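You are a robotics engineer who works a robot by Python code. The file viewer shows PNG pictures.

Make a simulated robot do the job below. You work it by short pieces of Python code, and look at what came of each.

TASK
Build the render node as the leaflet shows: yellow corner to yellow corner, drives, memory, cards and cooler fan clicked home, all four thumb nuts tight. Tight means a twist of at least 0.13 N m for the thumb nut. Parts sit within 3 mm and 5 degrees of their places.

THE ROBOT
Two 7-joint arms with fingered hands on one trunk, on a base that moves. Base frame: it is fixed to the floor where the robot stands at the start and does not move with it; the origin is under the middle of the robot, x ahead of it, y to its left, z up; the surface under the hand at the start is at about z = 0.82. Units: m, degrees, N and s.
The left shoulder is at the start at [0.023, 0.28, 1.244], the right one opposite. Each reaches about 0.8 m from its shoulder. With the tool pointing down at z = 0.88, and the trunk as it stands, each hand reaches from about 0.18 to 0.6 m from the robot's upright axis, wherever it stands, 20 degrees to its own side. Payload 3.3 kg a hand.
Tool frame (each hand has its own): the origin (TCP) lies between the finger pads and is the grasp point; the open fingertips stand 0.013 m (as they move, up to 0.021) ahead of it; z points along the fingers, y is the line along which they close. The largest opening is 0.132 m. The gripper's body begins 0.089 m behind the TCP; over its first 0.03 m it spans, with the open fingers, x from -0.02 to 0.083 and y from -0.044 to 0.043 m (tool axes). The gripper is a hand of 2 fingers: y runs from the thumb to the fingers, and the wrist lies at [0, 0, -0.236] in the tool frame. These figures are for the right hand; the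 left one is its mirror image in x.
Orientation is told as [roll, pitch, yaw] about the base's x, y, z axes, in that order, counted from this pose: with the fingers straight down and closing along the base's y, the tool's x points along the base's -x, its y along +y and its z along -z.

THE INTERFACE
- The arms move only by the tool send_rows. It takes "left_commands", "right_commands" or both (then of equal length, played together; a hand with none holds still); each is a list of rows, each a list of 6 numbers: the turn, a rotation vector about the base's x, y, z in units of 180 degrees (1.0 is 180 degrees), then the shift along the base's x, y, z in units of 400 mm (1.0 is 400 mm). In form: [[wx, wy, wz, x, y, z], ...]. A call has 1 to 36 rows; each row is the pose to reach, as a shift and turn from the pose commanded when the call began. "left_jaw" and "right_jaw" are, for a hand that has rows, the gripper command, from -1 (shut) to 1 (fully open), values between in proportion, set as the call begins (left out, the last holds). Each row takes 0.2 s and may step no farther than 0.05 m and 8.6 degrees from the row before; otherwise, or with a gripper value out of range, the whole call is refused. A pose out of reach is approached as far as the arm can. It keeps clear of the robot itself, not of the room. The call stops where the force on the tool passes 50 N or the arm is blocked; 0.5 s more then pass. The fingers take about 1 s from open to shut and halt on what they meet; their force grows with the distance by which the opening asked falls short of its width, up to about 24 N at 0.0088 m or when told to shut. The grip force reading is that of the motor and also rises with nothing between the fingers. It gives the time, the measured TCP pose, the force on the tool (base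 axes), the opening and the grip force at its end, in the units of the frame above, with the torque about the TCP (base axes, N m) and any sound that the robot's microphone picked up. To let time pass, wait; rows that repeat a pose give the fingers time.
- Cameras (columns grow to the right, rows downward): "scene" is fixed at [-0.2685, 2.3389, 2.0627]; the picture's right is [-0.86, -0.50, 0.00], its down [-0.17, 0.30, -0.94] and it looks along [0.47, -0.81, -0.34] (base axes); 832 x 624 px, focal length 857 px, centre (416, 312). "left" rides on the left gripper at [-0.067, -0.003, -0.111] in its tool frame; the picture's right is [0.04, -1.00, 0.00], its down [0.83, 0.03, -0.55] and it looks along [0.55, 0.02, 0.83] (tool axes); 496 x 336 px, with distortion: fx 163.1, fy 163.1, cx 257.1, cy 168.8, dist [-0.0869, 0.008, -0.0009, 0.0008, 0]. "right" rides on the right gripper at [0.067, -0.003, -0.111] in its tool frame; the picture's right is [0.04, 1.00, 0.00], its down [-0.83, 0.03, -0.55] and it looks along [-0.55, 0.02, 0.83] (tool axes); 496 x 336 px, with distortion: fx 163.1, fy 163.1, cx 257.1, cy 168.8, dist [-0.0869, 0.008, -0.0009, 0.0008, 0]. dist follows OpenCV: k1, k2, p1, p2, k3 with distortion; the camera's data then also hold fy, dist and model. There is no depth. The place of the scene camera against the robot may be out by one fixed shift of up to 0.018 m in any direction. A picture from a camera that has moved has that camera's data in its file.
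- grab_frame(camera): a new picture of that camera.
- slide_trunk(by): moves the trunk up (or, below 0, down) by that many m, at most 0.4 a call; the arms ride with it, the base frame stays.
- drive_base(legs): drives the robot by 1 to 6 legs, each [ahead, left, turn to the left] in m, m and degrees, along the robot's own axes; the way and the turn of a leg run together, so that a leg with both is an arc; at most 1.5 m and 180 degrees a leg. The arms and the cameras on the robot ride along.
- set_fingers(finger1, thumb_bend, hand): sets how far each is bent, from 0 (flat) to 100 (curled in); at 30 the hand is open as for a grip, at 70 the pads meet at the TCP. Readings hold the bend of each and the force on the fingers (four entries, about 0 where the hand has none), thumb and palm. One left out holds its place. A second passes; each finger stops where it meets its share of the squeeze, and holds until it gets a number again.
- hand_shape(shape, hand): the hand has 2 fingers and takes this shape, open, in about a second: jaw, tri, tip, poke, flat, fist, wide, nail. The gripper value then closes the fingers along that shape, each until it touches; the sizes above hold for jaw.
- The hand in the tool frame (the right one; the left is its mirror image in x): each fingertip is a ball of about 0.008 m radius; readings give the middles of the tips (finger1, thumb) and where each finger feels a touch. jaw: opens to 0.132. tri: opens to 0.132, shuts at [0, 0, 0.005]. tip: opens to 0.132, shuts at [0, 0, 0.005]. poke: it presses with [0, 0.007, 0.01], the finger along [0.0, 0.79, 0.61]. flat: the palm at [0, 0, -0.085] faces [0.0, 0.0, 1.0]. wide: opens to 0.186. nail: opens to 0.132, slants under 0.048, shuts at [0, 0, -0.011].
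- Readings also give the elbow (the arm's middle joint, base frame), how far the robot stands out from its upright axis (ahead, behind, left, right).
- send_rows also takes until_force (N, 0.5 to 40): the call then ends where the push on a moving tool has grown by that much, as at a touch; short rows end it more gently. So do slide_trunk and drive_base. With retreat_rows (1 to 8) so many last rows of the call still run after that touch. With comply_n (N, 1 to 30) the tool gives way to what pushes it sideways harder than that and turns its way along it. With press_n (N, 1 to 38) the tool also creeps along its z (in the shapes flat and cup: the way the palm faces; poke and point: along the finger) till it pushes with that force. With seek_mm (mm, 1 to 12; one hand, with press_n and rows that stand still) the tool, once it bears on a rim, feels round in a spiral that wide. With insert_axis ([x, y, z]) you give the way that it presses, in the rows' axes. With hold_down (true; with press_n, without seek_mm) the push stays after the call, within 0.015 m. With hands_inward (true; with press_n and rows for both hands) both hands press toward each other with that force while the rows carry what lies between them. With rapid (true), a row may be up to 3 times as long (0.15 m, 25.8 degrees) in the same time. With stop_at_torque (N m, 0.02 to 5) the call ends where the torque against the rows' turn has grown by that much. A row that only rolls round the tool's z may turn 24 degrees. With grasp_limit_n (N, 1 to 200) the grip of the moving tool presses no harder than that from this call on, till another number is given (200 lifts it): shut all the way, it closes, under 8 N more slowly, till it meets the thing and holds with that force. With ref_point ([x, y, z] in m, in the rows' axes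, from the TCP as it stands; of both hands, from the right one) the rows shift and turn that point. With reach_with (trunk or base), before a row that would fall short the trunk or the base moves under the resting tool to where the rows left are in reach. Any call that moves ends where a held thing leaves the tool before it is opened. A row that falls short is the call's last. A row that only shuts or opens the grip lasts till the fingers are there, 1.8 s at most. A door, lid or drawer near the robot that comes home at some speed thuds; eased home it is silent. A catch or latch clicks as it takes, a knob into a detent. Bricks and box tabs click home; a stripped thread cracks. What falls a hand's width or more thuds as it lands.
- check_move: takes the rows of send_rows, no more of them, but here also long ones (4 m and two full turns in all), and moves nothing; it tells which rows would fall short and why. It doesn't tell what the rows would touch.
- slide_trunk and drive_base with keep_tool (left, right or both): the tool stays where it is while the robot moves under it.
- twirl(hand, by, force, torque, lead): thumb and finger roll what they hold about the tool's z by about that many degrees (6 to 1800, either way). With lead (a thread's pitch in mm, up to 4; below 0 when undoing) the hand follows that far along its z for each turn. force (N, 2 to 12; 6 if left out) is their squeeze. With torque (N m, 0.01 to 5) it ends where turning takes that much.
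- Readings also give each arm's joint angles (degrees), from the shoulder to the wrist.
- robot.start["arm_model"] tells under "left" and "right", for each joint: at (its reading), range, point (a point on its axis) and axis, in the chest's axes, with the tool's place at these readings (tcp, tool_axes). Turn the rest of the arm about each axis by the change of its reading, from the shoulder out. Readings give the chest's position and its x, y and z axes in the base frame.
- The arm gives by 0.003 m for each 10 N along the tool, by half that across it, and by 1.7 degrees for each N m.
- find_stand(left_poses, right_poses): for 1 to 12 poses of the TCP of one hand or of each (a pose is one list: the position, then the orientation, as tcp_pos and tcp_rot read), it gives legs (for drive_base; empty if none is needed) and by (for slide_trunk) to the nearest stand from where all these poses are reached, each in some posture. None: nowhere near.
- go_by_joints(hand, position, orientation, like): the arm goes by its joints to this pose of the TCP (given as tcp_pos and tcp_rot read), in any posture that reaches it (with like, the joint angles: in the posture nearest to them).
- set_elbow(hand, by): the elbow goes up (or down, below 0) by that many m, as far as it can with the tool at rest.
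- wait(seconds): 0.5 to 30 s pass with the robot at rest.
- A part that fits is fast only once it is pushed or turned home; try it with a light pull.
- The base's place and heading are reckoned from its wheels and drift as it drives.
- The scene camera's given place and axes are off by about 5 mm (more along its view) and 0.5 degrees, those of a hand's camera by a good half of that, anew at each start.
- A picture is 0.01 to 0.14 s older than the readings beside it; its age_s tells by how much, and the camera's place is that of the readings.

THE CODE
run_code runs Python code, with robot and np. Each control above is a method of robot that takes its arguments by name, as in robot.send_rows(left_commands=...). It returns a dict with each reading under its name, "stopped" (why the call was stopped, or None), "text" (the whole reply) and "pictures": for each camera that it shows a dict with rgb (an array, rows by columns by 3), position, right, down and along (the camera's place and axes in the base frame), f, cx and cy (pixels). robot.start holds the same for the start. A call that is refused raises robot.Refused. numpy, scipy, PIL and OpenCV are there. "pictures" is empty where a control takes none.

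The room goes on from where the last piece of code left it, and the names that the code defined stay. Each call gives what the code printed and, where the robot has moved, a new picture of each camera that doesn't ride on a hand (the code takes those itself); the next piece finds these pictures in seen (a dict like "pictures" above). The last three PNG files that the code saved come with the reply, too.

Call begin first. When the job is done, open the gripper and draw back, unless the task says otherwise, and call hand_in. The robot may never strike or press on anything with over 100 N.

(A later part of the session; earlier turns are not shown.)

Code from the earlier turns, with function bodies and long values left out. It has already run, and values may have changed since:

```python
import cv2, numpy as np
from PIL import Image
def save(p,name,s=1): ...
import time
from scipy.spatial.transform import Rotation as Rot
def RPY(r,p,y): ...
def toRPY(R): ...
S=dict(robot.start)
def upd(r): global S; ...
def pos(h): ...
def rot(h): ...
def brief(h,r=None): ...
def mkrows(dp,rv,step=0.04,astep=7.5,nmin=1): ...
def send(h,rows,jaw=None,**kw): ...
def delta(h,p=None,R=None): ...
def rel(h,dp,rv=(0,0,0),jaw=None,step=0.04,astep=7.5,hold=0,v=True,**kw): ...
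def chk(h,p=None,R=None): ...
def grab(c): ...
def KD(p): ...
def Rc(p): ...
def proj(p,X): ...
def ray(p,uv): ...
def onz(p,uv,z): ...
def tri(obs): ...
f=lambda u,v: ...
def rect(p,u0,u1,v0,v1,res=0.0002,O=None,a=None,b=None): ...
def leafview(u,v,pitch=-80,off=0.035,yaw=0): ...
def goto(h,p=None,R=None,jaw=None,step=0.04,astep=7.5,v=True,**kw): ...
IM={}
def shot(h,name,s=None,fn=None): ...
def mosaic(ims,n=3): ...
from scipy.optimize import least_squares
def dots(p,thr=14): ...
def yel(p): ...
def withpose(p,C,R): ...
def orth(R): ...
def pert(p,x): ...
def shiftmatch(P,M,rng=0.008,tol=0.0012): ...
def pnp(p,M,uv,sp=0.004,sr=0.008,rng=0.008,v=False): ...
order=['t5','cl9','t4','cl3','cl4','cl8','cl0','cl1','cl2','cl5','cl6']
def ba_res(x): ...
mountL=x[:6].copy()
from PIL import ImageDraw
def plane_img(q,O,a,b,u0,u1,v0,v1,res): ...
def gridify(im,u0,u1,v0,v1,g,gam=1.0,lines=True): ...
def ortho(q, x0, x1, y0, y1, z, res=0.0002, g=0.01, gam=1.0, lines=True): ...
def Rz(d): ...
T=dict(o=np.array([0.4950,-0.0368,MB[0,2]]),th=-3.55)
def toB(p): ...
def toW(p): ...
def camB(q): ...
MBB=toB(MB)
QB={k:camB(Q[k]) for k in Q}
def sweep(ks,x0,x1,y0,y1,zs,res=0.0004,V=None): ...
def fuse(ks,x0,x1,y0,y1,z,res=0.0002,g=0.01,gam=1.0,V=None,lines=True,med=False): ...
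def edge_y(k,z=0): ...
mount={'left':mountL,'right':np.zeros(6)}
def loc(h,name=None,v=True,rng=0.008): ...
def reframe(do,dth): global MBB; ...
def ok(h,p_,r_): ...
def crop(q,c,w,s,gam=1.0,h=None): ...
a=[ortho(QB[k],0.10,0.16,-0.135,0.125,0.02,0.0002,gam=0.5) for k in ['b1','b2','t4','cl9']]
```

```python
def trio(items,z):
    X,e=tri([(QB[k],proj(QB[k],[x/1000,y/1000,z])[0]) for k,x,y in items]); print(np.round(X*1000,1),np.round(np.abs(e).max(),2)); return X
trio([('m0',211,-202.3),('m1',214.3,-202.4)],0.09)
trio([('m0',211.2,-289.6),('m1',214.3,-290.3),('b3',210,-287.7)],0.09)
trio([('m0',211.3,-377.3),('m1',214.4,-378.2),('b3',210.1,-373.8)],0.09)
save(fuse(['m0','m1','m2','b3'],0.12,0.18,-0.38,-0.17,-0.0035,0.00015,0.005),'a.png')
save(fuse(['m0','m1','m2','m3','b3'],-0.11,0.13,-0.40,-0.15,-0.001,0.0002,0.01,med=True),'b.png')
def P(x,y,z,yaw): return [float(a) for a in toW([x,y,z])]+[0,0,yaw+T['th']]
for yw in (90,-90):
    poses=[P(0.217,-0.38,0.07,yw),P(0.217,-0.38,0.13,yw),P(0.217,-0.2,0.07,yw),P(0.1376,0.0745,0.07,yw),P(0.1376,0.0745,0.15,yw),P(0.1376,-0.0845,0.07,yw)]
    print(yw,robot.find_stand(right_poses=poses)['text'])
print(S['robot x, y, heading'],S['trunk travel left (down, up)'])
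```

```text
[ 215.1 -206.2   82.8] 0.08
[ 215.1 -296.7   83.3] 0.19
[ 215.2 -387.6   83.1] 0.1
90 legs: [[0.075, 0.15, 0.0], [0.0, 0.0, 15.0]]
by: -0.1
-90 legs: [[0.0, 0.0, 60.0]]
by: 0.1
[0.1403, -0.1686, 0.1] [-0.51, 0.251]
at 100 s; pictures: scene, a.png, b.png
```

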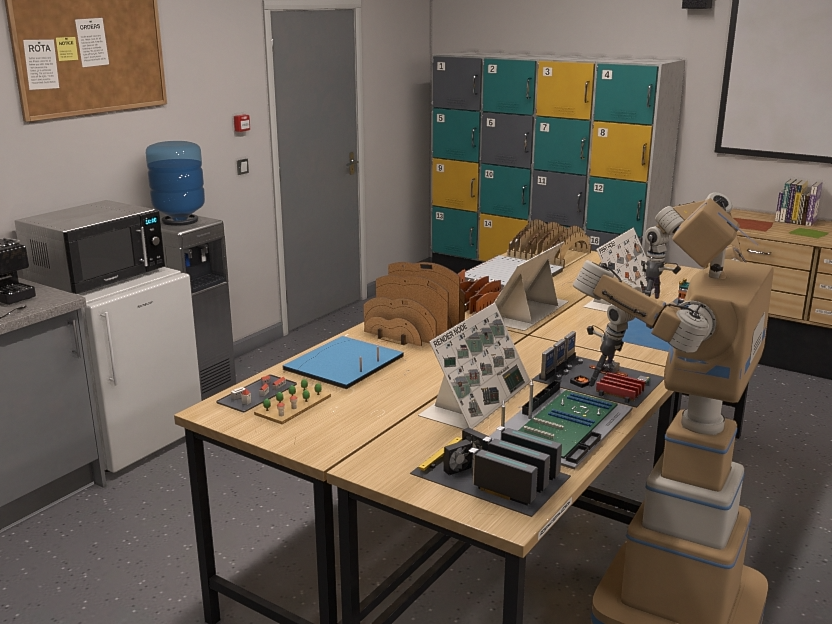

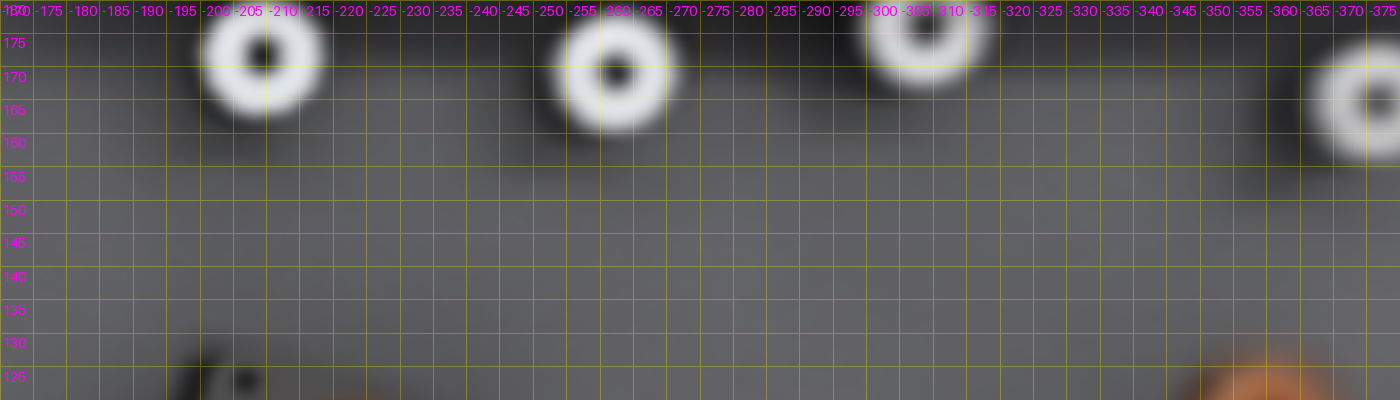

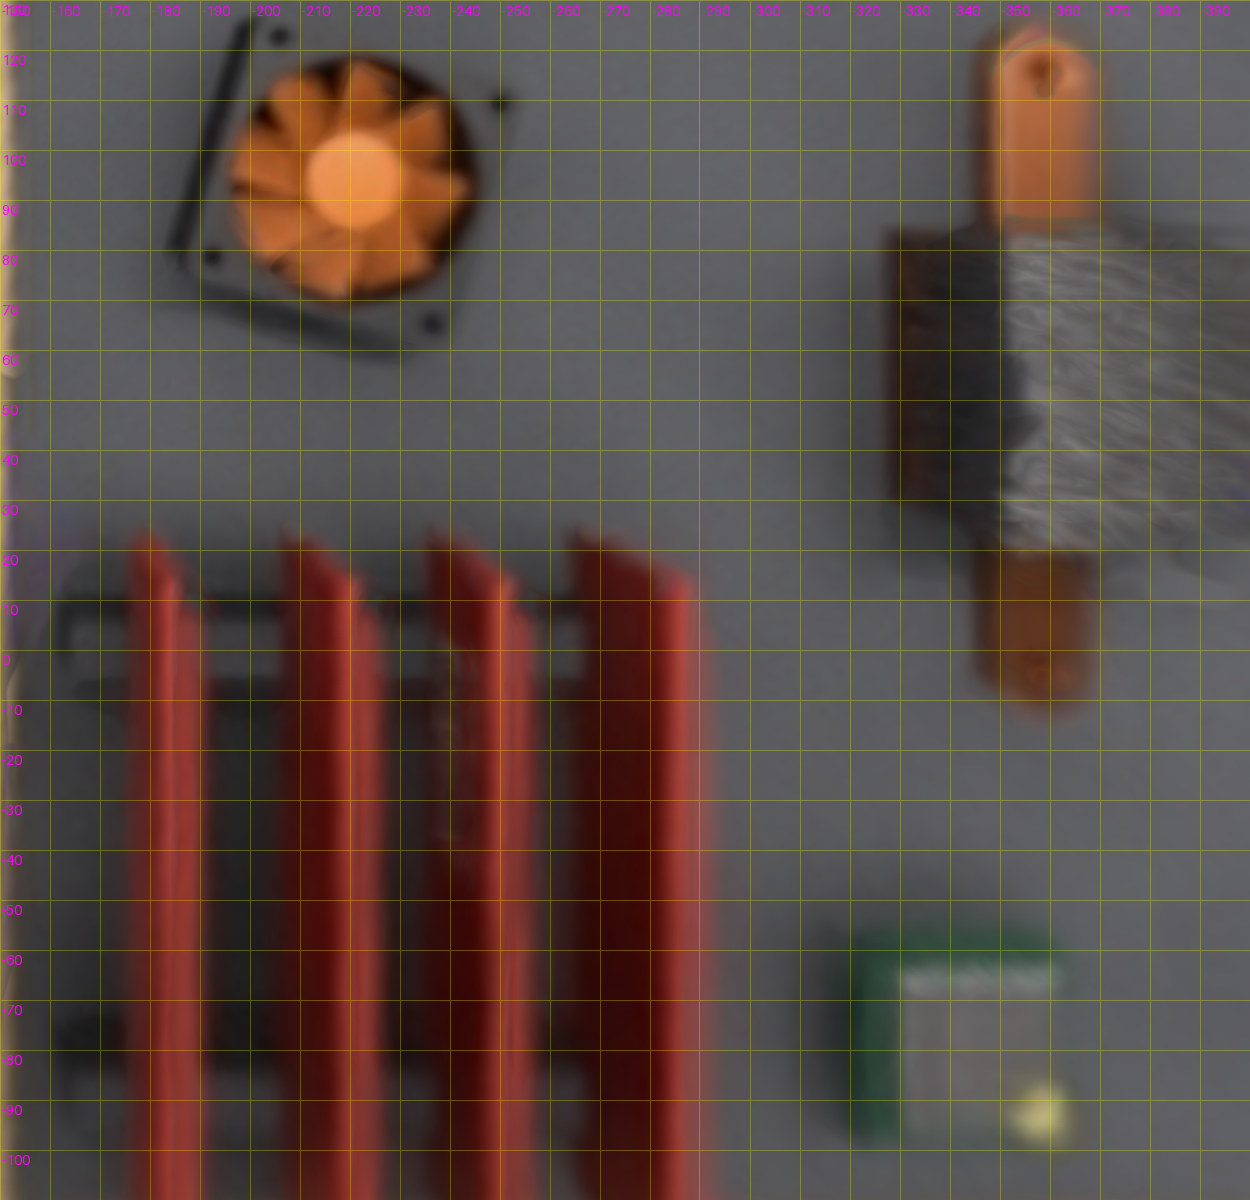

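```python
AM=robot.start['arm_model']
def fk(h,qd):
    m=AM[h]; Rr=np.eye(3); t=np.zeros(3); el=None
    for i in range(7):
        a=np.array(m['axis'][i]); a=a/np.linalg.norm(a); p=np.array(m['point'][i])
        Ri=Rot.from_rotvec(a*np.radians(qd[i]-m['at'][i])).as_matrix()
        if i==3: el=Rr@p+t
        t=Rr@(p-Ri@p)+t; Rr=Rr@Ri
    return Rr@np.array(m['tcp'])+t, Rr@orth(np.array(m['tool_axes']).T), el
for h in ('left','right'):
    p_,R_,el=fk(h,S[h+'_joint angles']); Cx=np.array(S['chest axes']).T
    print(Cx@p_+S['chest position'],pos(h),toRPY(Cx@R_),S[h+'_tcp_rot'],Cx@el+S['chest position'],S[h+'_elbow'])
def ikm(h,pose,stand,zc=1.235):
    Cx=Rz(stand[2])@Rot.from_euler('y',1.1,degrees=True).as_matrix(); c=np.array([stand[0],stand[1],zc])+Rz(stand[2])@[0.008,0,0]
    p=Cx.T@(np.array(pose[:3])-c); R=Cx.T@RPY(*pose[3:])
    rg=np.array(AM[h]['range']); lo=rg[:,0].copy(); hi=rg[:,1].copy(); lo[1]=-8
    mid=(lo+hi)/2; hw=(hi-lo)/2
    def res(q):
        a,b,_=fk(h,q); return np.r_[(a-p)*1000,Rot.from_matrix(b@R.T).as_rotvec()*300,((q-mid)/hw)**6*1.0]
    q0=np.array([115,15,-115,95,-65,30,0.]); q0[6]=np.clip((90-(pose[5]-stand[2])) if h=='right' else (-90+(pose[5]-stand[2])),-160,160)
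    s=least_squares(res,q0,bounds=(lo,hi),max_nfev=60)
    return np.linalg.norm(s.fun[:6]), np.min(np.minimum(s.x-lo,hi-s.x)), s.x
poses=[P(0.215,-0.388,0.065,90),P(0.215,-0.388,0.15,90),P(0.1376,0.0745,0.07,90),P(0.1376,0.0745,0.14,90),P(-0.077,-0.342,0.0,90),P(-0.062,0,0.02,90),P(-0.045,-0.18,0.02,0),P(0,0.082,0.02,0)]
for st in [(0.16,-0.05,20),(0.16,-0.12,30),(0.14,-0.17,40),(0.17,-0.17,35),(0.13,-0.17,50),(0.17,-0.1,25)]:
    o=[ikm('right',p_,st) for p_ in poses]
    print(st,[ (round(a,1),round(b)) for a,b,_ in o])
```

```text
[ 0.4669 -0.1373  0.9474] [ 0.4702 -0.138   0.9434] [-10.0904 -15.3442  -0.0672] [-10.2, -15.1, -0.1] [0.4404 0.0895 1.3222] [0.4418, 0.0892, 1.3205]
[ 0.4215 -0.5081  1.0783] [ 0.4263 -0.5093  1.076 ] [ 0.3492 -0.1953  0.2264] [0.4, -0.1, 0.2] [ 0.2759 -0.665   1.3881] [0.2775, -0.6636, 1.3881]
(0.16, -0.05, 20) [(np.float64(0.0), 11), (np.float64(0.0), 4), (np.float64(3.2), 0), (np.float64(3.0), 0), (np.float64(19.1), 0), (np.float64(0.0), 8), (np.float64(0.1), 0), (np.float64(0.0), 0)]
(0.16, -0.12, 30) [(np.float64(0.0), 6), (np.float64(10.5), 0), (np.float64(0.7), 0), (np.float64(0.4), 0), (np.float64(48.7), 0), (np.float64(0.0), 6), (np.float64(1.2), 0), (np.float64(0.2), 0)]
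(0.14, -0.17, 40) [(np.float64(0.0), 17), (np.float64(53.3), 0), (np.float64(0.0), 5), (np.float64(0.0), 5), (np.float64(57.4), 0), (np.float64(0.0), 11), (np.float64(0.1), 0), (np.float64(0.0), 4)]
(0.17, -0.17, 35) [(np.float64(0.0), 3), (np.float64(26.8), 0), (np.float64(7.6), 0), (np.float64(7.3), 0), (np.float64(61.7), 0), (np.float64(0.0), 3), (np.float64(0.0), 2), (np.float64(13.3), 0)]
(0.13, -0.17, 50) [(np.float64(0.0), 29), (np.float64(120.6), 0), (np.float64(0.0), 17), (np.float64(0.0), 15), (np.float64(57.3), 0), (np.float64(0.0), 20), (np.float64(27.0), 0), (np.float64(0.0), 18)]
(0.17, -0.1, 25) [(np.float64(0.0), 9), (np.float64(0.0), 1), (np.float64(8.3), 0), (np.float64(8.1), 0), (np.float64(42.9), 0), (np.float64(0.0), 4), (np.float64(0.3), 0), (np.float64(8.7), 0)]
at 100 s; pictures: none, as the robot has not moved
```

```python
def _rod(a,t):
    K=np.array([[0,-a[2],a[1]],[a[2],0,-a[0]],[-a[1],a[0],0]]); return np.eye(3)+np.sin(t)*K+(1-np.cos(t))*K@K
AMn={h:dict(ax=[np.array(a)/np.linalg.norm(a) for a in AM[h]['axis']],pt=np.array(AM[h]['point']),at=np.array(AM[h]['at']),tcp=np.array(AM[h]['tcp']),R=orth(np.array(AM[h]['tool_axes']).T),rg=np.array(AM[h]['range'])) for h in AM}
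def fkj(h,q):
    m=AMn[h]; Rr=np.eye(3); t=np.zeros(3); A=[];Pp=[]
    for i in range(7):
        A.append(Rr@m['ax'][i]); Pp.append(Rr@m['pt'][i]+t)
        Ri=_rod(m['ax'][i],np.radians(q[i]-m['at'][i])); t=Rr@(m['pt'][i]-Ri@m['pt'][i])+t; Rr=Rr@Ri
    p=Rr@m['tcp']+t; A=np.array(A)
    return p,Rr@m['R'],np.vstack([np.cross(A,p-np.array(Pp)).T,A.T])*np.pi/180
def ikq(h,pose,stand):
    zc=stand[3] if len(stand)>3 else 1.235
    Cx=Rz(stand[2])@_rod([0,1,0],np.radians(1.1)); c=np.array([stand[0],stand[1],zc])+Rz(stand[2])@[0.008,0,0]
    p=Cx.T@(np.array(pose[:3])-c); R=Cx.T@RPY(*pose[3:])
    lo=AMn[h]['rg'][:,0].copy(); hi=AMn[h]['rg'][:,1].copy(); lo[1]=-15; lo[3]=25
    q=np.array([112,15,-115,95,-65,20,0.]); q[6]=np.clip((90-(pose[5]-stand[2])) if h=='right' else (-90+(pose[5]-stand[2])),-160,160)
    for it in range(28):
        a,b,J=fkj(h,q); E=R@b.T; e=np.r_[p-a,0.5*np.array([E[2,1]-E[1,2],E[0,2]-E[2,0],E[1,0]-E[0,1]])]
        Ji=J.T@np.linalg.inv(J@J.T+1e-9*np.eye(6)); dq=Ji@e
        if it<24:
            w1=-(q-lo)/6; w2=-(hi-q)/6; mx=max(w1.max(),w2.max()); g=np.exp(w1-mx)-np.exp(w2-mx)
            dq+= (np.eye(7)-Ji@J)@g*(8 if it<15 else 3)
        q=q+dq*min(1,15/(np.abs(dq).max()+1e-9))
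    a,b,J=fkj(h,q); err=np.linalg.norm(p-a)
    return (np.min(np.minimum(q-lo,hi-q)) if err<0.002 else -err*1000-10),q
def beststand(h,poses,xs=(0.05,0.09,0.13,0.17),ys=np.arange(-0.2,0.31,0.07),hs=(0,15,30,45),zs=(1.235,),top=6):
    out=[]
    for x_ in xs:
        for y_ in ys:
            for hd in hs:
                for z_ in zs:
                    m=99; thr=sorted([o[0] for o in out])[-top] if len(out)>=top else -1e9
                    for p_ in poses:
                        m=min(m,ikq(h,p_,(x_,y_,hd,z_))[0])
                        if m<thr: break
                    out.append((m,(x_,round(float(y_),3),hd,z_)))
    out.sort(reverse=True)
    for o in out[:top]: print(round(o[0],1),o[1],[round(ikq(h,p_,o[1])[0]) for p_ in poses])
t0=time.time()
poses=[P(0.215,-0.388,0.065,90),P(0.215,-0.388,0.14,90),P(0.1376,0.0745,0.07,90),P(0.1376,0.0745,0.14,90),P(0.1376,-0.0845,0.14,90)]
beststand('right',poses,zs=(1.235,1.3)); print(time.time()-t0)
```

```text
11.9 (0.17, 0.08, 15, 1.3) [15, 12, 23, 22, 19]
10.0 (0.17, 0.01, 15, 1.3) [21, 13, 10, 12, 22]
8.9 (0.09, 0.01, 30, 1.3) [18, 9, 22, 20, 17]
8.2 (0.09, -0.06, 30, 1.3) [21, 10, 8, 14, 19]
6.1 (0.17, 0.01, 15, 1.235) [14, 6, 12, 12, 20]
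5.6 (0.13, -0.06, 30, 1.3) [19, 6, 19, 20, 20]
6.686515808105469
at 100 s; pictures: none, as the robot has not moved
```

```python
goto('left',[0.47,-0.05,1.06],[0,-5,0])
goto('left',[0.48,0.02,1.08],[0,0,0])
r=upd(robot.slide_trunk(by=0.05)); print(r['stopped'],r['chest position'])
def drive_to(x,y,hd,**kw):
    bx,by,bh=S['robot x, y, heading']; d=Rz(-bh)@[x-bx,y-by,0]; legs=[]
    if np.hypot(d[0],d[1])>0.004: legs.append([float(d[0]),float(d[1]),0.0])
    if abs(hd-bh)>0.5: legs.append([0.0,0.0,float(hd-bh)])
    r=upd(robot.drive_base(legs=legs,**kw)); print('drive',r['stopped'],r['robot x, y, heading'],r['chest position']); return r
drive_to(0.15,0.02,20); brief('left'); brief('right'); print(S['right_joint angles'])
```

```text
left t 101.0 pos [ 0.4688 -0.0501  1.0614] rot [0.4, -5.2, -0.2] F [-0.7, -0.6, -0.5] M [0.0, -0.02, 0.03] gap 0.132 gf 0.0 stop None 
left t 102.0 pos [0.4768 0.0184 1.0798] rot [-0.1, 0.1, -0.3] F [0.0, -0.4, 0.7] M [0.03, 0.05, -0.01] gap 0.132 gf 0.1 stop None 
None [0.1482, -0.1665, 1.2765]
drive None [0.1498, 0.0194, 20.9] [0.1576, 0.0171, 1.2782]
left t 106.0 pos [0.4055 0.3061 1.1294] rot [0.0, 0.0, 20.1] F [0.2, 0.8, -0.4] M [-0.01, -0.02, -0.01] gap 0.132 gf 0.0 stop None 
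right t 106.0 pos [ 0.5363 -0.2087  1.1248] rot [0.4, 0.0, 20.6] F [0.2, -0.2, -0.6] M [0.01, 0.0, 0.0] gap 0.132 gf 0.0 stop None 
[146.1, 55.1, -120.2, 131.2, -83.6, 33.5, 69.8]
at 106 s; pictures: scene
```

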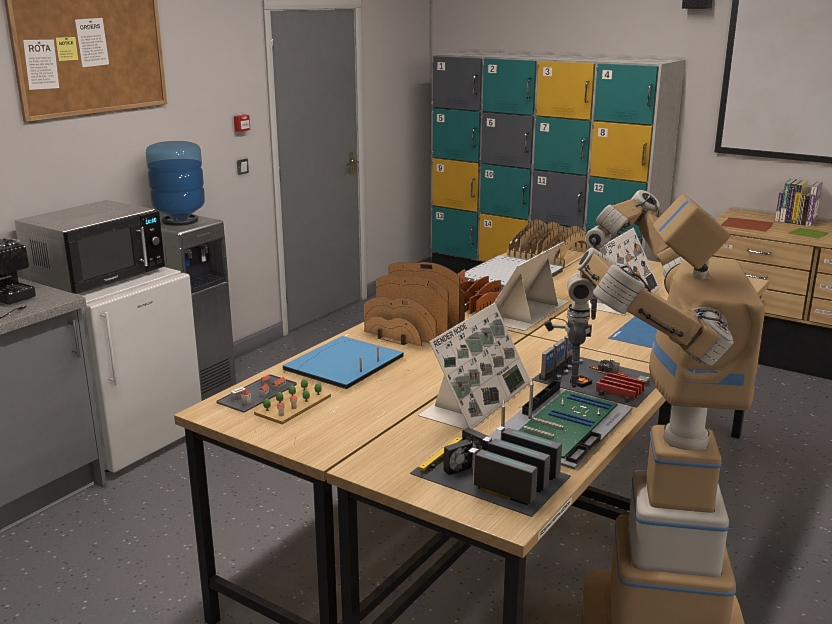

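```python
def RW(rB):
    R=RPY(*rB) if np.size(rB)==3 else rB
    return Rz(T['th'])@R
def posB(h): return toB(pos(h))
def rotB(h): return Rz(-T['th'])@rot(h)
def briefB(h,r=None):
    r=r or S
    print(h[0],'t',r['t'],'B mm',np.round(posB(h)*1000,1),'rot',np.round(toRPY(rotB(h)),1),'F',np.round(Rz(-T['th'])@r[h+'_contact_force'],1),'M',np.round(Rz(-T['th'])@r[h+'_moment'],2),'gap',r[h+'_finger_gap'],'gf',r[h+'_grasp_force'],'stop',r['stopped'],{k:r[k] for k in r if 'sound' in k or 'heard' in k} or '')
def goB(h,p=None,r=None,v=True,**kw):
    o=goto(h,None if p is None else toW(p),None if r is None else RW(r),v=False,**kw)
    if v: briefB(h)
    return o
def okB(h,p,r): return ok(h,toW(p),RW(r))
def tilt(yaw,t,h='right',roll=0):
    # turn about the tool's y so that the camera looks more straight down
    return RPY(0,0,yaw)@Rot.from_euler('yx',[t if h=='right' else -t,roll],degrees=True).as_matrix()
views=[([0.02,-0.02,0.13],tilt(20,10)),([0.02,0.0,0.06],tilt(0,10)),([0.0,0.0,0.06],tilt(45,5)),([0.0,0.02,0.07],tilt(90,5)),([0.0,0.05,0.06],tilt(90,15)),([0.0,0.03,0.07],tilt(135,5)),([-0.01,0.0,0.06],tilt(180,5)),([0.0,0.0,0.11],tilt(180,15)),([0.0,0.0,0.10],tilt(120,0,roll=12))]
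for i,(p_,r_) in enumerate(views):
    if okB('right',p_,r_):
        goB('right',p_,r_); upd(robot.wait(seconds=0.5)); shot('right','cr%d'%i); print(S['right_joint angles'])
save(mosaic([IM[k]['rgb'] for k in IM if k.startswith('cr')]),'a.png')
```

```text
r t 108.4 B mm [ 18.8 -18.3 129.6] rot [-0.2  9.9 19.9] F [-1.2 -0.2  0.6] M [0.01 0.01 0.03] gap 0.132 gf 0.1 stop None 
[111.3, 22.4, -121.4, 112.6, -61.5, 18.9, 91.4]
r t 110.0 B mm [19.9 -0.  60.6] rot [ 0.   9.9 -0.1] F [-0.4 -0.   0.4] M [0.01 0.02 0.02] gap 0.132 gf 0.0 stop None 
[99.1, 21.9, -121.6, 105.7, -57.8, 9.8, 106.1]
r t 112.2 B mm [ 0.8  0.5 59.5] rot [ 0.2  5.  45.3] F [-0.1  0.2 -0.3] M [-0.04  0.01 -0.01] gap 0.132 gf 0.0 stop None 
[103.2, 13.6, -126.1, 112.6, -56.2, 4.2, 73.8]
r t 114.7 B mm [ 0.2 20.1 73. ] rot [ 0.2  5.  89.5] F [-0.8  0.5 -0.3] M [-0.02 -0.01 -0.02] gap 0.132 gf 0.1 stop None 
[106.6, 5.5, -128.7, 110.7, -54.2, 5.9, 35.0]
r t 116.1 B mm [-0.4 50.3 57.8] rot [-0.1 15.3 90.1] F [-0.1  0.1  0. ] M [-0.01 -0.01  0.03] gap 0.132 gf 0.1 stop None 
[101.6, -8.4, -127.0, 90.8, -64.7, 18.0, 29.9]
r t 118.5 B mm [ 0.1 29.  69.6] rot [ -0.1   5.1 135.2] F [-0.1 -0.6 -0.1] M [ 0.01 -0.01  0.01] gap 0.132 gf 0.2 stop None 
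[107.6, 2.8, -129.1, 113.0, -53.8, 1.4, -6.1]
r t 120.8 B mm [-9.2  1.8 59.6] rot [   0.1    4.9 -179.9] F [ 0.4  0.1 -0.4] M [-0.01 -0.    0.01] gap 0.132 gf 0.1 stop None 
[104.8, 10.1, -127.3, 123.0, -56.5, -9.4, -49.2]
r t 122.1 B mm [ -4.6  -3.3 111.7] rot [ -0.6  14.9 179.9] F [-0.5  0.1  1.1] M [-0.04  0.03  0.  ] gap 0.132 gf 0.1 stop None 
[113.6, 4.6, -123.0, 134.1, -64.4, -11.6, -32.7]
r t 124.8 B mm [  0.6   1.  100.5] rot [-11.8   0.2 119.9] F [ 1.6  0.1 -0.3] M [-0.03  0.01  0.01] gap 0.132 gf 0.0 stop None 
[109.6, 14.9, -122.5, 133.1, -61.1, -15.4, 16.5]
at 125 s; pictures: scene, a.png
```

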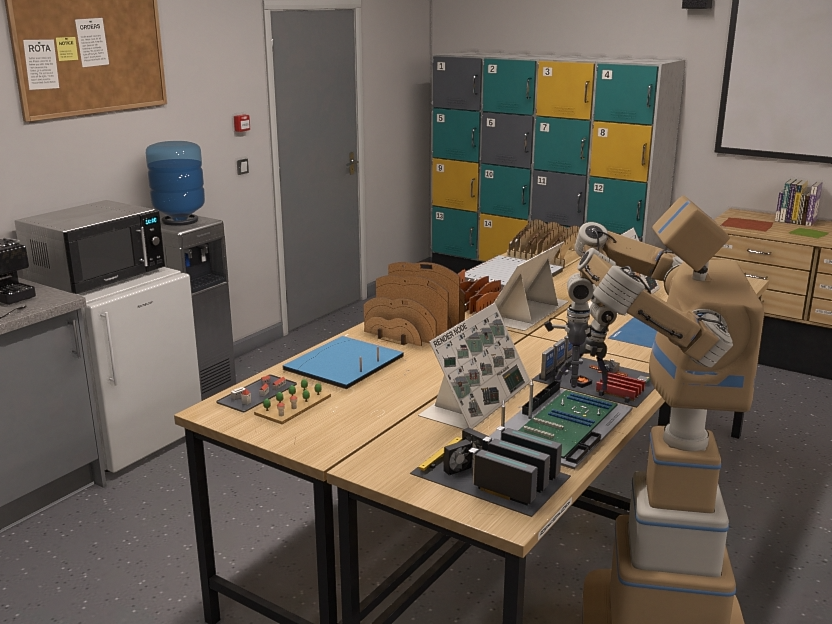

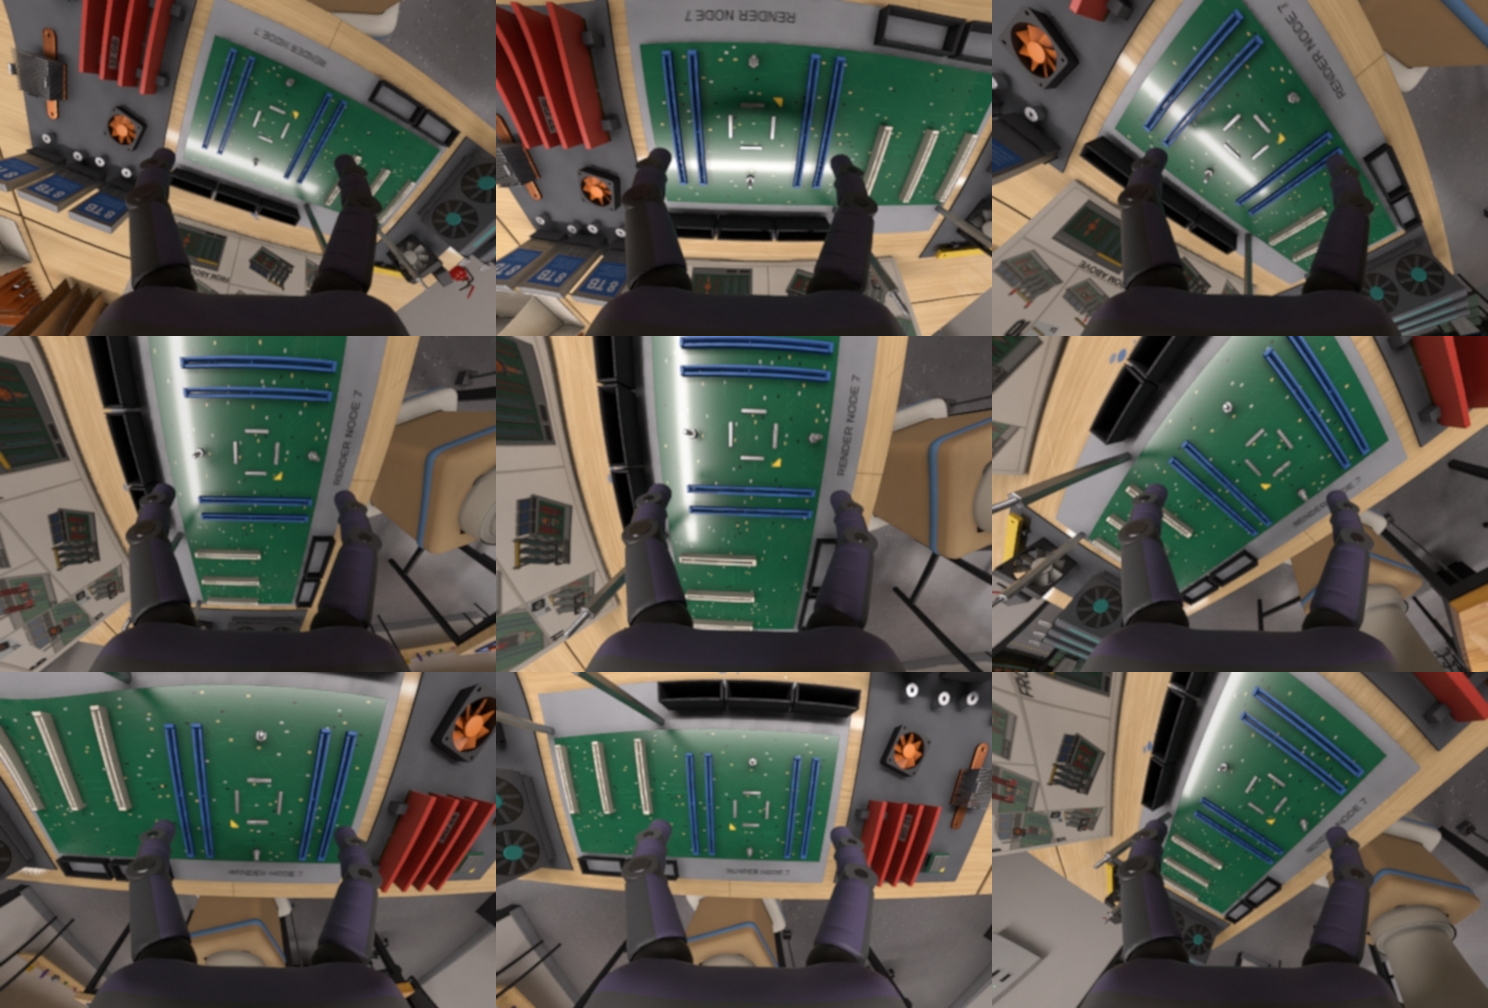

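```python
ks=[k for k in IM if k.startswith('cr')]; OBR={}
for k in ks:
    uv=dots(IM[k],8); q,i,okk=pnp(camB(IM[k]),MBB,uv,sp=0.01,sr=0.02,rng=0.015,v=True); OBR[k]=(i[okk],uv[okk]); QB[k]=q
def camT(q,t):
    Rm=Rz(t[3]); return withpose(q,(q['position']-t[:3])@Rm,Rc(q)@Rm)
def res(x):
    m=x[:6]; t=x[6:10]; e=x[10:].reshape(-1,6); out=[m[:3]/0.003,m[3:]/0.006,[(t[2]-T['o'][2])/0.002]]
    for j,k in enumerate(ks):
        q=camT(pert(pert(IM[k],m),e[j]),t); out+=[((proj(q,MBB[OBR[k][0]])-OBR[k][1])/0.2).ravel(),e[j,:3]/0.0007,e[j,3:]/0.002]
    return np.concatenate(out)
x0=np.r_[np.zeros(6),T['o'],T['th'],np.zeros(6*len(ks))]
sol=least_squares(res,x0,loss='soft_l1',x_scale='jac'); x=sol.x
print('mount',x[:3]*1000,np.degrees(x[3:6]),'T',x[6:10],T); print(np.sqrt(np.diag(np.linalg.inv(sol.jac.T@sol.jac)))[:10]*1000)
e=x[10:].reshape(-1,6); print(np.c_[e[:,:3]*1000,np.degrees(e[:,3:])].round(2))
mount['right']=x[:6].copy(); T['o']=x[6:9].copy(); T['th']=x[9]
for j,k in enumerate(ks): QB[k]=camB(pert(pert(IM[k],mount['right']),e[j]))
# camera in tool frame
CT={}
for h,kk in (('left',order),('right',ks)):
    cs=np.array([IM[k]['R'].T@(IM[k]['position']-IM[k]['tcp']) for k in kk]); Rs=orth(np.mean([Rc(IM[k])@IM[k]['R'] for k in kk],0))
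    print(h,cs.mean(0),cs.std(0),Rs)
    c0=np.array([-0.067 if h=='left' else 0.067,-0.003,-0.111])
    CT[h]=pert(withpose(IM[kk[0]],(c0+cs.mean(0))/2,Rs),mount[h]); print(CT[h]['position'])
```

```text
pnp n 19 / 20 rms 0.091 dC mm [-2.81  4.96 -1.32] drot [-0.03 -0.49  0.19]
pnp n 36 / 37 rms 0.112 dC mm [-1.55  4.68 -1.03] drot [ 0.03 -0.36  0.26]
pnp n 19 / 21 rms 0.091 dC mm [-2.82  4.18 -1.14] drot [ 0.04 -0.33  0.18]
pnp n 30 / 32 rms 0.144 dC mm [-4.04  1.02 -0.64] drot [-0.16 -0.4   0.06]
pnp n 35 / 36 rms 0.123 dC mm [-3.99  0.88 -2.03] drot [-0.14 -0.35  0.23]
pnp n 34 / 35 rms 0.102 dC mm [-2.9  -0.27 -0.28] drot [ 0.01 -0.43  0.21]
pnp n 42 / 45 rms 0.098 dC mm [-1.16 -0.26 -0.92] drot [-0.07 -0.36  0.17]
pnp n 31 / 33 rms 0.105 dC mm [-0.18  0.64  0.17] drot [-0.   -0.28  0.21]
pnp n 26 / 27 rms 0.108 dC mm [-2.93  1.96 -2.04] drot [-0.12 -0.29  0.12]
mount [ 2.4136 -1.2089  1.579 ] [-0.0606 -0.2801  0.0031] T [ 0.4965 -0.04    0.84   -3.5223] {'o': array([ 0.4954, -0.0376,  0.8409]), 'th': -3.7199999999999998}
[  0.3728   0.7666   1.4916   0.9475   2.3583   4.6551   0.3236   0.3298   1.6281 295.4328]
[[ 0.23 -0.08  0.4   0.02 -0.09  0.02]
 [-0.14  0.17  0.05  0.05 -0.01  0.08]
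 [-0.11  0.29  0.33  0.04  0.   -0.01]
 [ 0.12 -0.48 -0.82 -0.07  0.01 -0.1 ]
 [ 0.37 -0.85  0.75 -0.05 -0.    0.04]
 [ 0.38  0.08 -0.83  0.03 -0.03  0.04]
 [ 0.02  0.31 -0.01 -0.01  0.01 -0.01]
 [-0.57 -0.15 -1.13  0.03  0.02  0.  ]
 [-0.24  0.35  0.85 -0.07  0.05 -0.07]]
left [-0.0658 -0.0025 -0.111 ] [0.0009 0.0011 0.0011] [[ 0.041  -0.9992 -0.0005]
 [ 0.8325  0.0344 -0.553 ]
 [ 0.5526  0.0222  0.8332]]
[-0.065  -0.0053 -0.1107]
right [ 0.0668 -0.0026 -0.1106] [0.0008 0.0009 0.001 ] [[ 0.0402  0.9992  0.0007]
 [-0.8325  0.0339 -0.553 ]
 [-0.5526  0.0216  0.8332]]
[ 0.0671 -0.0004 -0.1088]
at 125 s; pictures: none, as the robot has not moved
```

```python
def camtool(h,rgb): 
    q=dict(CT[h]); q['rgb']=rgb; return q
def overlay(q,pts=None,segs=None,s=3,box=None,gam=1.0,circ=None,col=(255,0,0)):
    H,W=q['rgb'].shape[:2]; x0,y0,w,hh=box or (0,0,W,H)
    Mx=np.array([[1/s,0,x0-0.5+0.5/s],[0,1/s,y0-0.5+0.5/s]])
    im=cv2.warpAffine(q['rgb'],Mx,(int(w*s),int(hh*s)),flags=cv2.INTER_LANCZOS4|cv2.WARP_INVERSE_MAP)
    im=np.ascontiguousarray((255*(im/255.)**gam).astype(np.uint8))
    tr=lambda uv:(uv-[x0-0.5,y0-0.5])*s-0.5
    for sg in (segs or []):
        sg=np.array(sg,float); L=np.concatenate([np.linspace(sg[i],sg[i+1],12) for i in range(len(sg)-1)])
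        cv2.polylines(im,[np.round(tr(proj(q,L))*16).astype(np.int32)],False,col,1,cv2.LINE_AA,4)
    for p_ in (pts if pts is not None else []):
        u=tr(proj(q,p_)[0]); cv2.drawMarker(im,(int(round(u[0])),int(round(u[1]))),(0,255,255),cv2.MARKER_CROSS,9,1)
    return im
def ballseg(q,c,r):
    d=np.array(c)-q['position']; d/=np.linalg.norm(d); a=np.cross(d,[1,0.3,0.2]); a/=np.linalg.norm(a); b=np.cross(d,a)
    return [np.array(c)+r*(a*np.cos(t)+b*np.sin(t)) for t in np.linspace(0,2*np.pi,25)]
def jaw(h,j,n=5,**kw):
    r=send(h,[[0]*6]*n,j,**kw); return r
goB('right',[0.10,-0.05,0.13],[0,0,90])
ims=[]
for shape,j in (('jaw',1),('jaw',-0.4),('jaw',-0.78),('tip',-0.7),('nail',-0.7),('jaw',-1)):
    if S['right_shape']!=shape: upd(robot.hand_shape(shape=shape,hand='right'))
    jaw('right',j); q=camtool('right',grab('right')['rgb']); tips=S['right_fingertips']; print(shape,j,S['right_finger_gap'],tips,S['right_bend'])
    ims.append(overlay(q,pts=tips,segs=[ballseg(q,t,0.008) for t in tips],s=2.5,box=(110,100,300,200),gam=0.7))
save(mosaic(ims,2),'a.png')
```

```text
r t 127.3 B mm [101.9 -49.7 130.9] rot [ 0.2  0.1 90.1] F [-0.4 -0.6  0.3] M [-0.04 -0.02 -0.01] gap 0.132 gf 0.1 stop None 
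jaw 1 0.132 [[0.0, 0.073, 0.0045], [-0.0002, -0.0741, 0.0041]] [30.0, 30.0]
jaw -0.4 0.0384 [[0.0003, 0.0272, 0.0056], [0.0003, -0.0277, 0.005]] [58.0, 58.0]
jaw -0.78 0.0153 [[0.0, 0.015, 0.0054], [0.0007, -0.0154, 0.0039]] [66.0, 65.0]
tip -0.7 0.0194 [[0.0001, 0.0178, 0.0049], [0.0, -0.0177, 0.0042]] [64.0, 64.0]
nail -0.7 0.0187 [[0.0001, 0.0176, -0.0107], [-0.0007, -0.0174, -0.0113]] [70.0, 54.0]
jaw -1 0.018 [[0.0001, 0.0043, 0.0047], [0.0, -0.0299, 0.0036]] [71.0, 56.0]
at 149 s; pictures: scene, a.png
```

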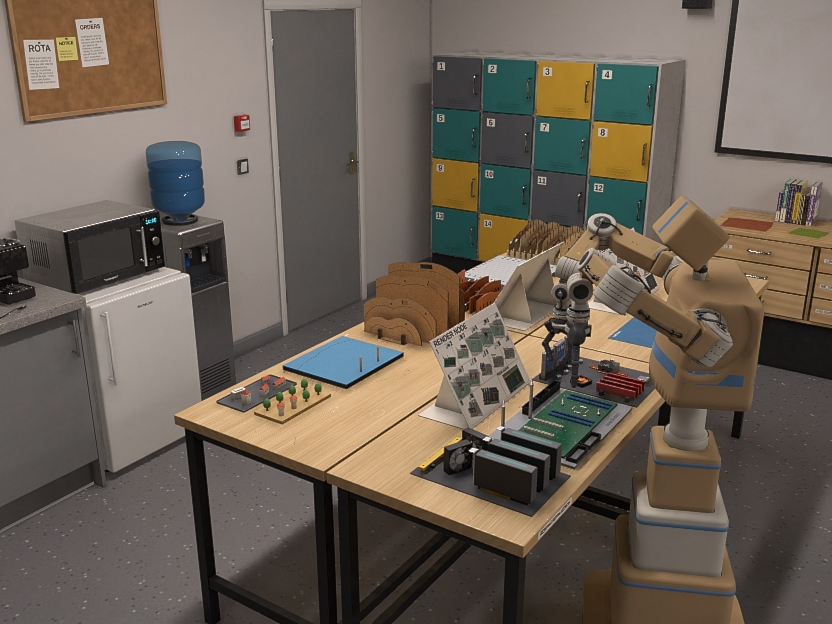

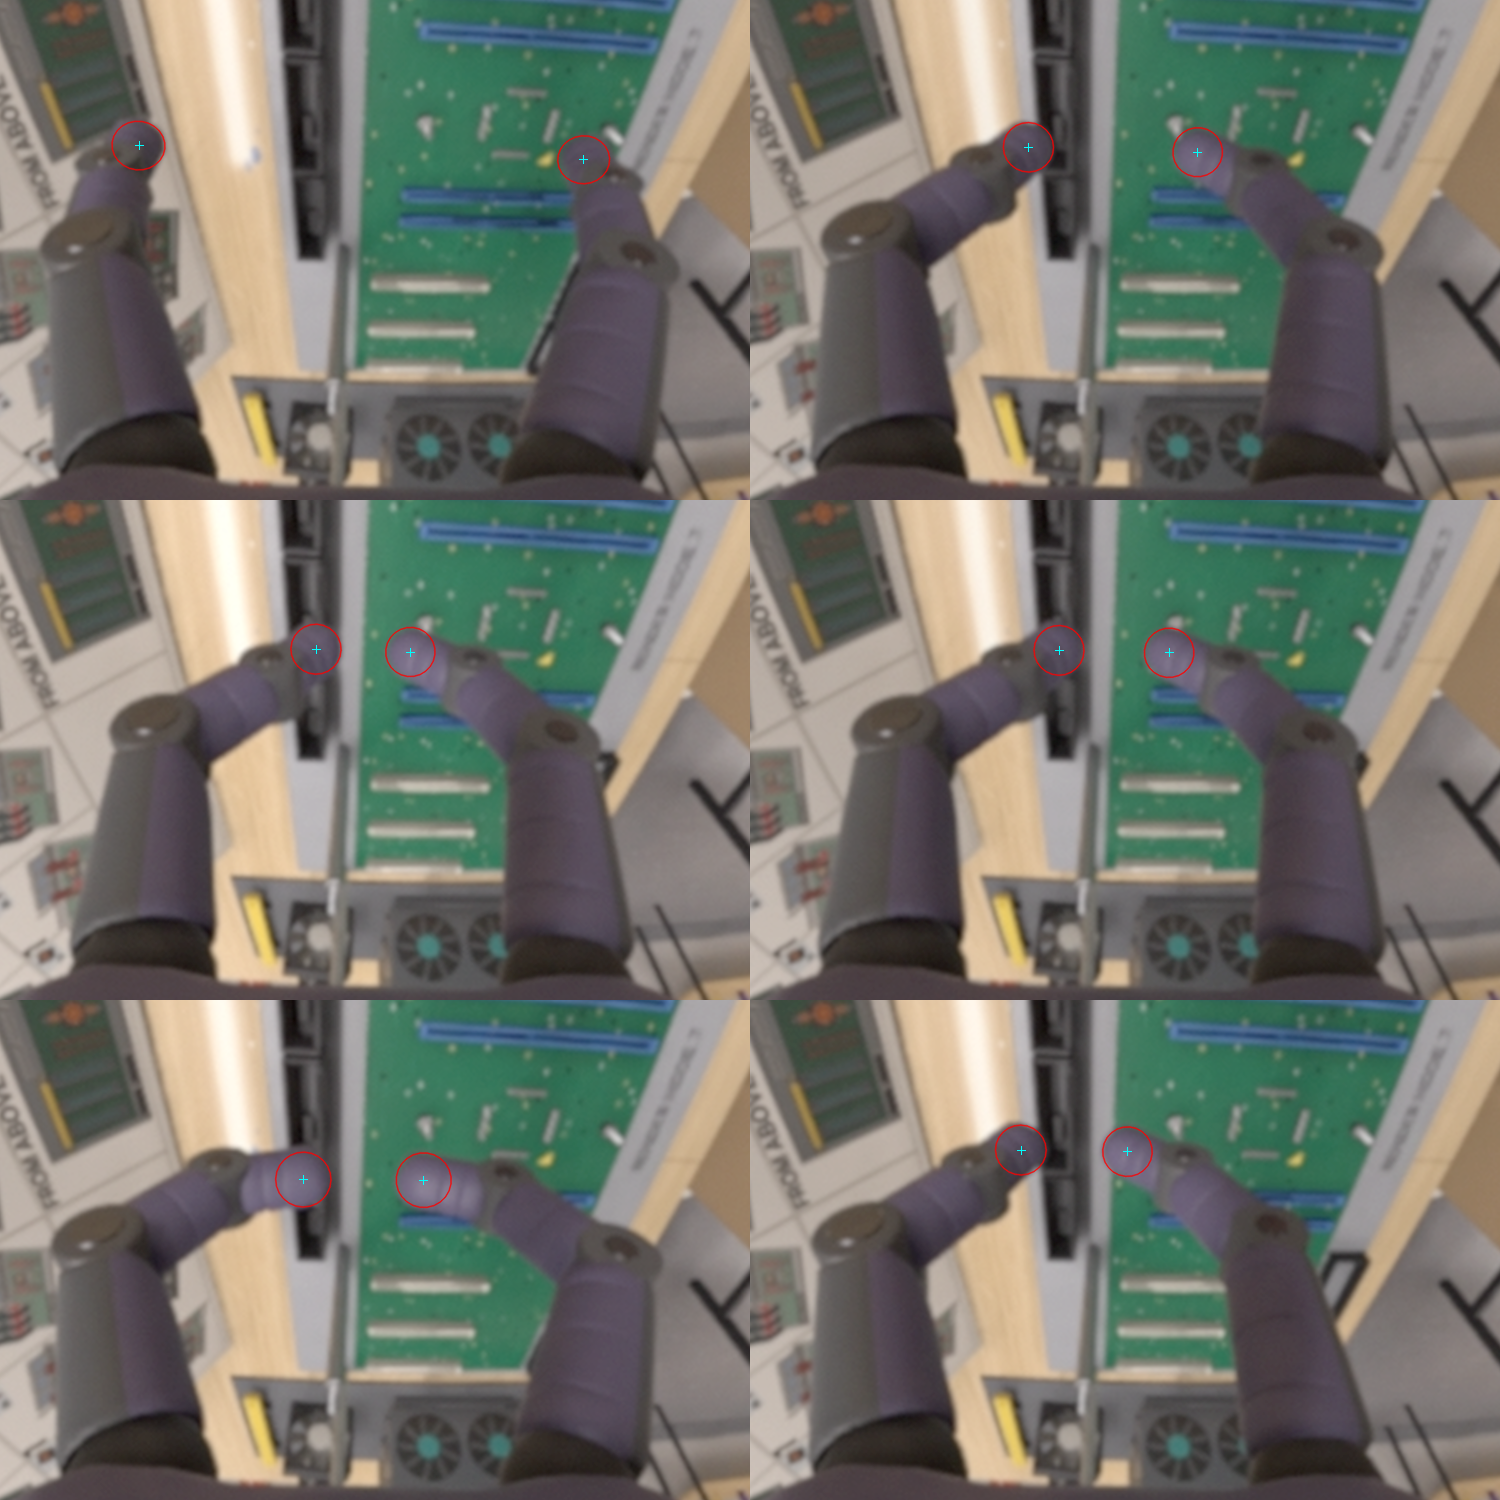

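```python
def fing(h): print(S['t'],S[h+'_shape'],'gap',S[h+'_finger_gap'],'gf',S[h+'_grasp_force'],'tips',np.round(np.array(S[h+'_fingertips'])*1000,1).tolist(),'bend',S[h+'_bend'],'ff',S[h+'_finger forces'],{k:S[k] for k in S if 'touch' in k})
print(S['text'])
upd(robot.wait(seconds=1)); fing('right')
jaw('right',-0.4); fing('right')
jaw('right',-1); fing('right')
upd(robot.wait(seconds=1)); fing('right')
jaw('right',-0.4); fing('right')
jaw('right',-1,n=1); fing('right')
jaw('right',-0.4); fing('right')
```

```text
t: 148.6
left_tcp_pos: [0.4061, 0.3051, 1.1305]
left_tcp_rot: [0.0, 0.2, 19.9]
left_contact_force: [-0.2, 0.2, 0.5]
left_mean force: [-0.03, -0.03, -0.04]
left_moment: [0.0, 0.04, 0.01]
left_finger_gap: 0.132
left_grasp_force: 0.0
left_shape: jaw
left_bend: [30.0, 30.0]
left_finger forces: [0.1, 0.0, 0.0, 0.0, 0.0, 0.0]
left_fingertips: [[0.0002, 0.0741, 0.0054], [0.0005, -0.0753, 0.0048]]
left_joint angles: [125.8, 24.4, -98.7, 111.8, -83.8, 31.8, -93.7]
left_elbow: [0.2558, 0.4564, 1.4311]
right_tcp_pos: [0.595, -0.0959, 0.9709]
right_tcp_rot: [0.2, 0.0, 86.7]
right_contact_force: [0.4, -0.1, -0.5]
right_mean force: [0.01, 0.0, -0.02]
right_moment: [-0.01, 0.01, -0.03]
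right_finger_gap: 0.018
right_grasp_force: 0.0
right_shape: jaw
right_bend: [71.0, 56.0]
right_finger forces: [0.0, 0.0, 0.1, 0.1, 0.0, 0.0]
right_fingertips: [[0.0001, 0.0043, 0.0047], [0.0, -0.0299, 0.0036]]
right_joint angles: [114.1, 31.3, -125.6, 109.1, -62.1, 11.7, 8.2]
right_elbow: [0.5431, -0.2763, 1.3648]
right joints allow a turn about the tool's z of: [170.0, -180.0]
trunk travel left (down, up): [-0.555, 0.206]
robot x, y, heading: [0.1498, 0.0194, 20.8]
stands out: [0.444, 0.307, 0.433, 0.483]
chest position: [0.1564, 0.0195, 1.2741]
chest axes: [[0.9372, 0.3486, -0.0135], [-0.3486, 0.9373, 0.0003], [0.0128, 0.0044, 0.9999]]
150.5 jaw gap 0.0 gf 23.9 tips [[0.1, 4.3, 4.7], [-0.2, -6.0, 3.8]] bend [71.0, 70.0] ff [0.1, 0.0, 0.0, 0.0, 0.0, 0.1] {}
152.3 jaw gap 0.0386 gf 0.1 tips [[0.0, 26.4, 4.8], [0.4, -28.6, 4.8]] bend [58.0, 58.0] ff [0.1, 0.0, 0.0, 0.0, 0.0, 0.1] {}
154.7 jaw gap 0.0 gf 23.7 tips [[0.5, 5.2, 5.3], [-0.2, -4.8, 4.0]] bend [71.0, 70.0] ff [0.1, 0.0, 0.0, 0.0, 0.0, 0.0] {}
155.7 jaw gap 0.0 gf 24.1 tips [[0.5, 5.2, 5.3], [-0.2, -4.8, 4.0]] bend [71.0, 70.0] ff [0.0, 0.0, 0.0, 0.1, 0.0, 0.0] {}
157.5 jaw gap 0.0393 gf 0.0 tips [[0.0, 27.5, 5.4], [0.5, -27.6, 5.0]] bend [58.0, 58.0] ff [0.1, 0.1, 0.0, 0.0, 0.0, 0.0] {}
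159.2 jaw gap 0.0 gf 24.1 tips [[-0.2, 6.4, 6.1], [-0.1, -5.0, 4.0]] bend [70.0, 70.0] ff [0.0, 0.0, 0.1, 0.0, 0.0, 0.0] {}
161.2 jaw gap 0.0405 gf 0.0 tips [[-0.3, 28.1, 5.4], [-0.3, -28.6, 3.5]] bend [58.0, 58.0] ff [0.0, 0.1, 0.0, 0.0, 0.0, 0.0] {}
at 161 s; pictures: scene
```

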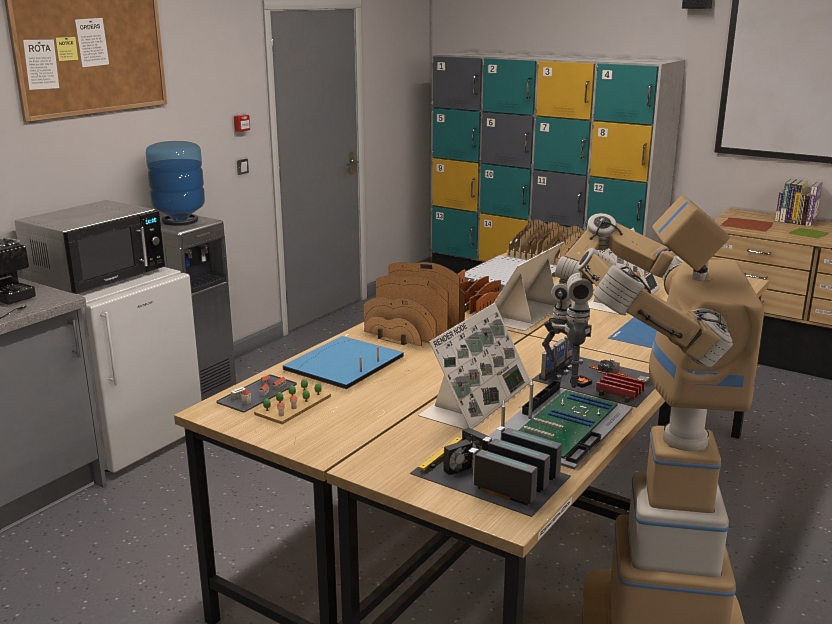

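```python
def vis(h,name=None,v=False):
    q=loc(h,name,v=v); R=Rc(q).T@Rc(CT[h]); p=q['position']-R@CT[h]['position']
    q['tp']=p; q['tR']=R
    return q
def relB(h,dp,rv=(0,0,0),v=True,**kw):
    r=rel(h,Rz(T['th'])@np.array(dp,float),Rz(T['th'])@np.array(rv,float),v=False,**kw)
    if v: briefB(h)
    return r
def servo(h,p,r,tol=0.0004,atol=0.3,n=4,name=None,v=True,**kw):
    R=RPY(*r) if np.size(r)==3 else r
    for i in range(n+1):
        q=vis(h,name); dp=np.array(p)-q['tp']; rv=Rot.from_matrix(R@q['tR'].T).as_rotvec(degrees=True)
        if v: print(' servo n',q['n'],'err',np.round(dp*1000,2),np.round(rv,2),'read-vis',np.round((posB(h)-q['tp'])*1000,1))
        if i==n or (np.abs(dp[:2]).max()<tol and abs(dp[2])<2*tol and np.abs(rv).max()<atol): break
        r_=relB(h,dp,rv,v=False,hold=1,**kw)
        if r_['stopped']: break
    return q
def boxsegs(c,size,R=np.eye(3)):
    c=np.array(c,float); s=np.array(size,float)/2
    V=lambda a,b,d:c+R@(s*[a,b,d])
    sg=[[V(-1,-1,z),V(1,-1,z),V(1,1,z),V(-1,1,z),V(-1,-1,z)] for z in (-1,1)]
    return sg+[[V(a,b,-1),V(a,b,1)] for a in (-1,1) for b in (-1,1)]
DY=[-0.2062,-0.2967,-0.3876]; DS=[0.015,0.070,0.100]
goB('right',[0.2151,DY[0],0.125],[0,0,90])
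q=servo('right',[0.2151,DY[0],0.11],[0,0,90])
save(overlay(q,segs=sum([boxsegs([0.2151,y,0.033],DS) for y in DY[:2]],[]),s=4,box=(100,0,320,260),gam=0.7),'a.png')
```

```text
r t 163.3 B mm [ 214.6 -205.4  124.8] rot [ 0.1  0.1 89.7] F [ 0.6  0.2 -0.1] M [0.   0.   0.03] gap 0.04 gf 0.0 stop None 
 servo n 0 err [  2.    -1.71 -13.05] [ 0.07 -0.08  0.24] read-vis [ 1.5 -0.9  1.8]
 servo n 0 err [-2.32 -0.44 -2.79] [ 0.04 -0.17  0.15] read-vis [-0.7 -0.2 -0.5]
 servo n 0 err [0.9  1.48 2.57] [-0.18  0.15  0.26] read-vis [-0.3  1.5  0.8]
 servo n 0 err [ 0.11 -0.01 -1.33] [ 0.15  0.4  -0.22] read-vis [0.3 0.2 0.6]
 servo n 0 err [-0.15  0.37  0.08] [-0.06 -0.47 -0.22] read-vis [0.3 0.6 0.5]
at 166 s; pictures: scene, a.png
```

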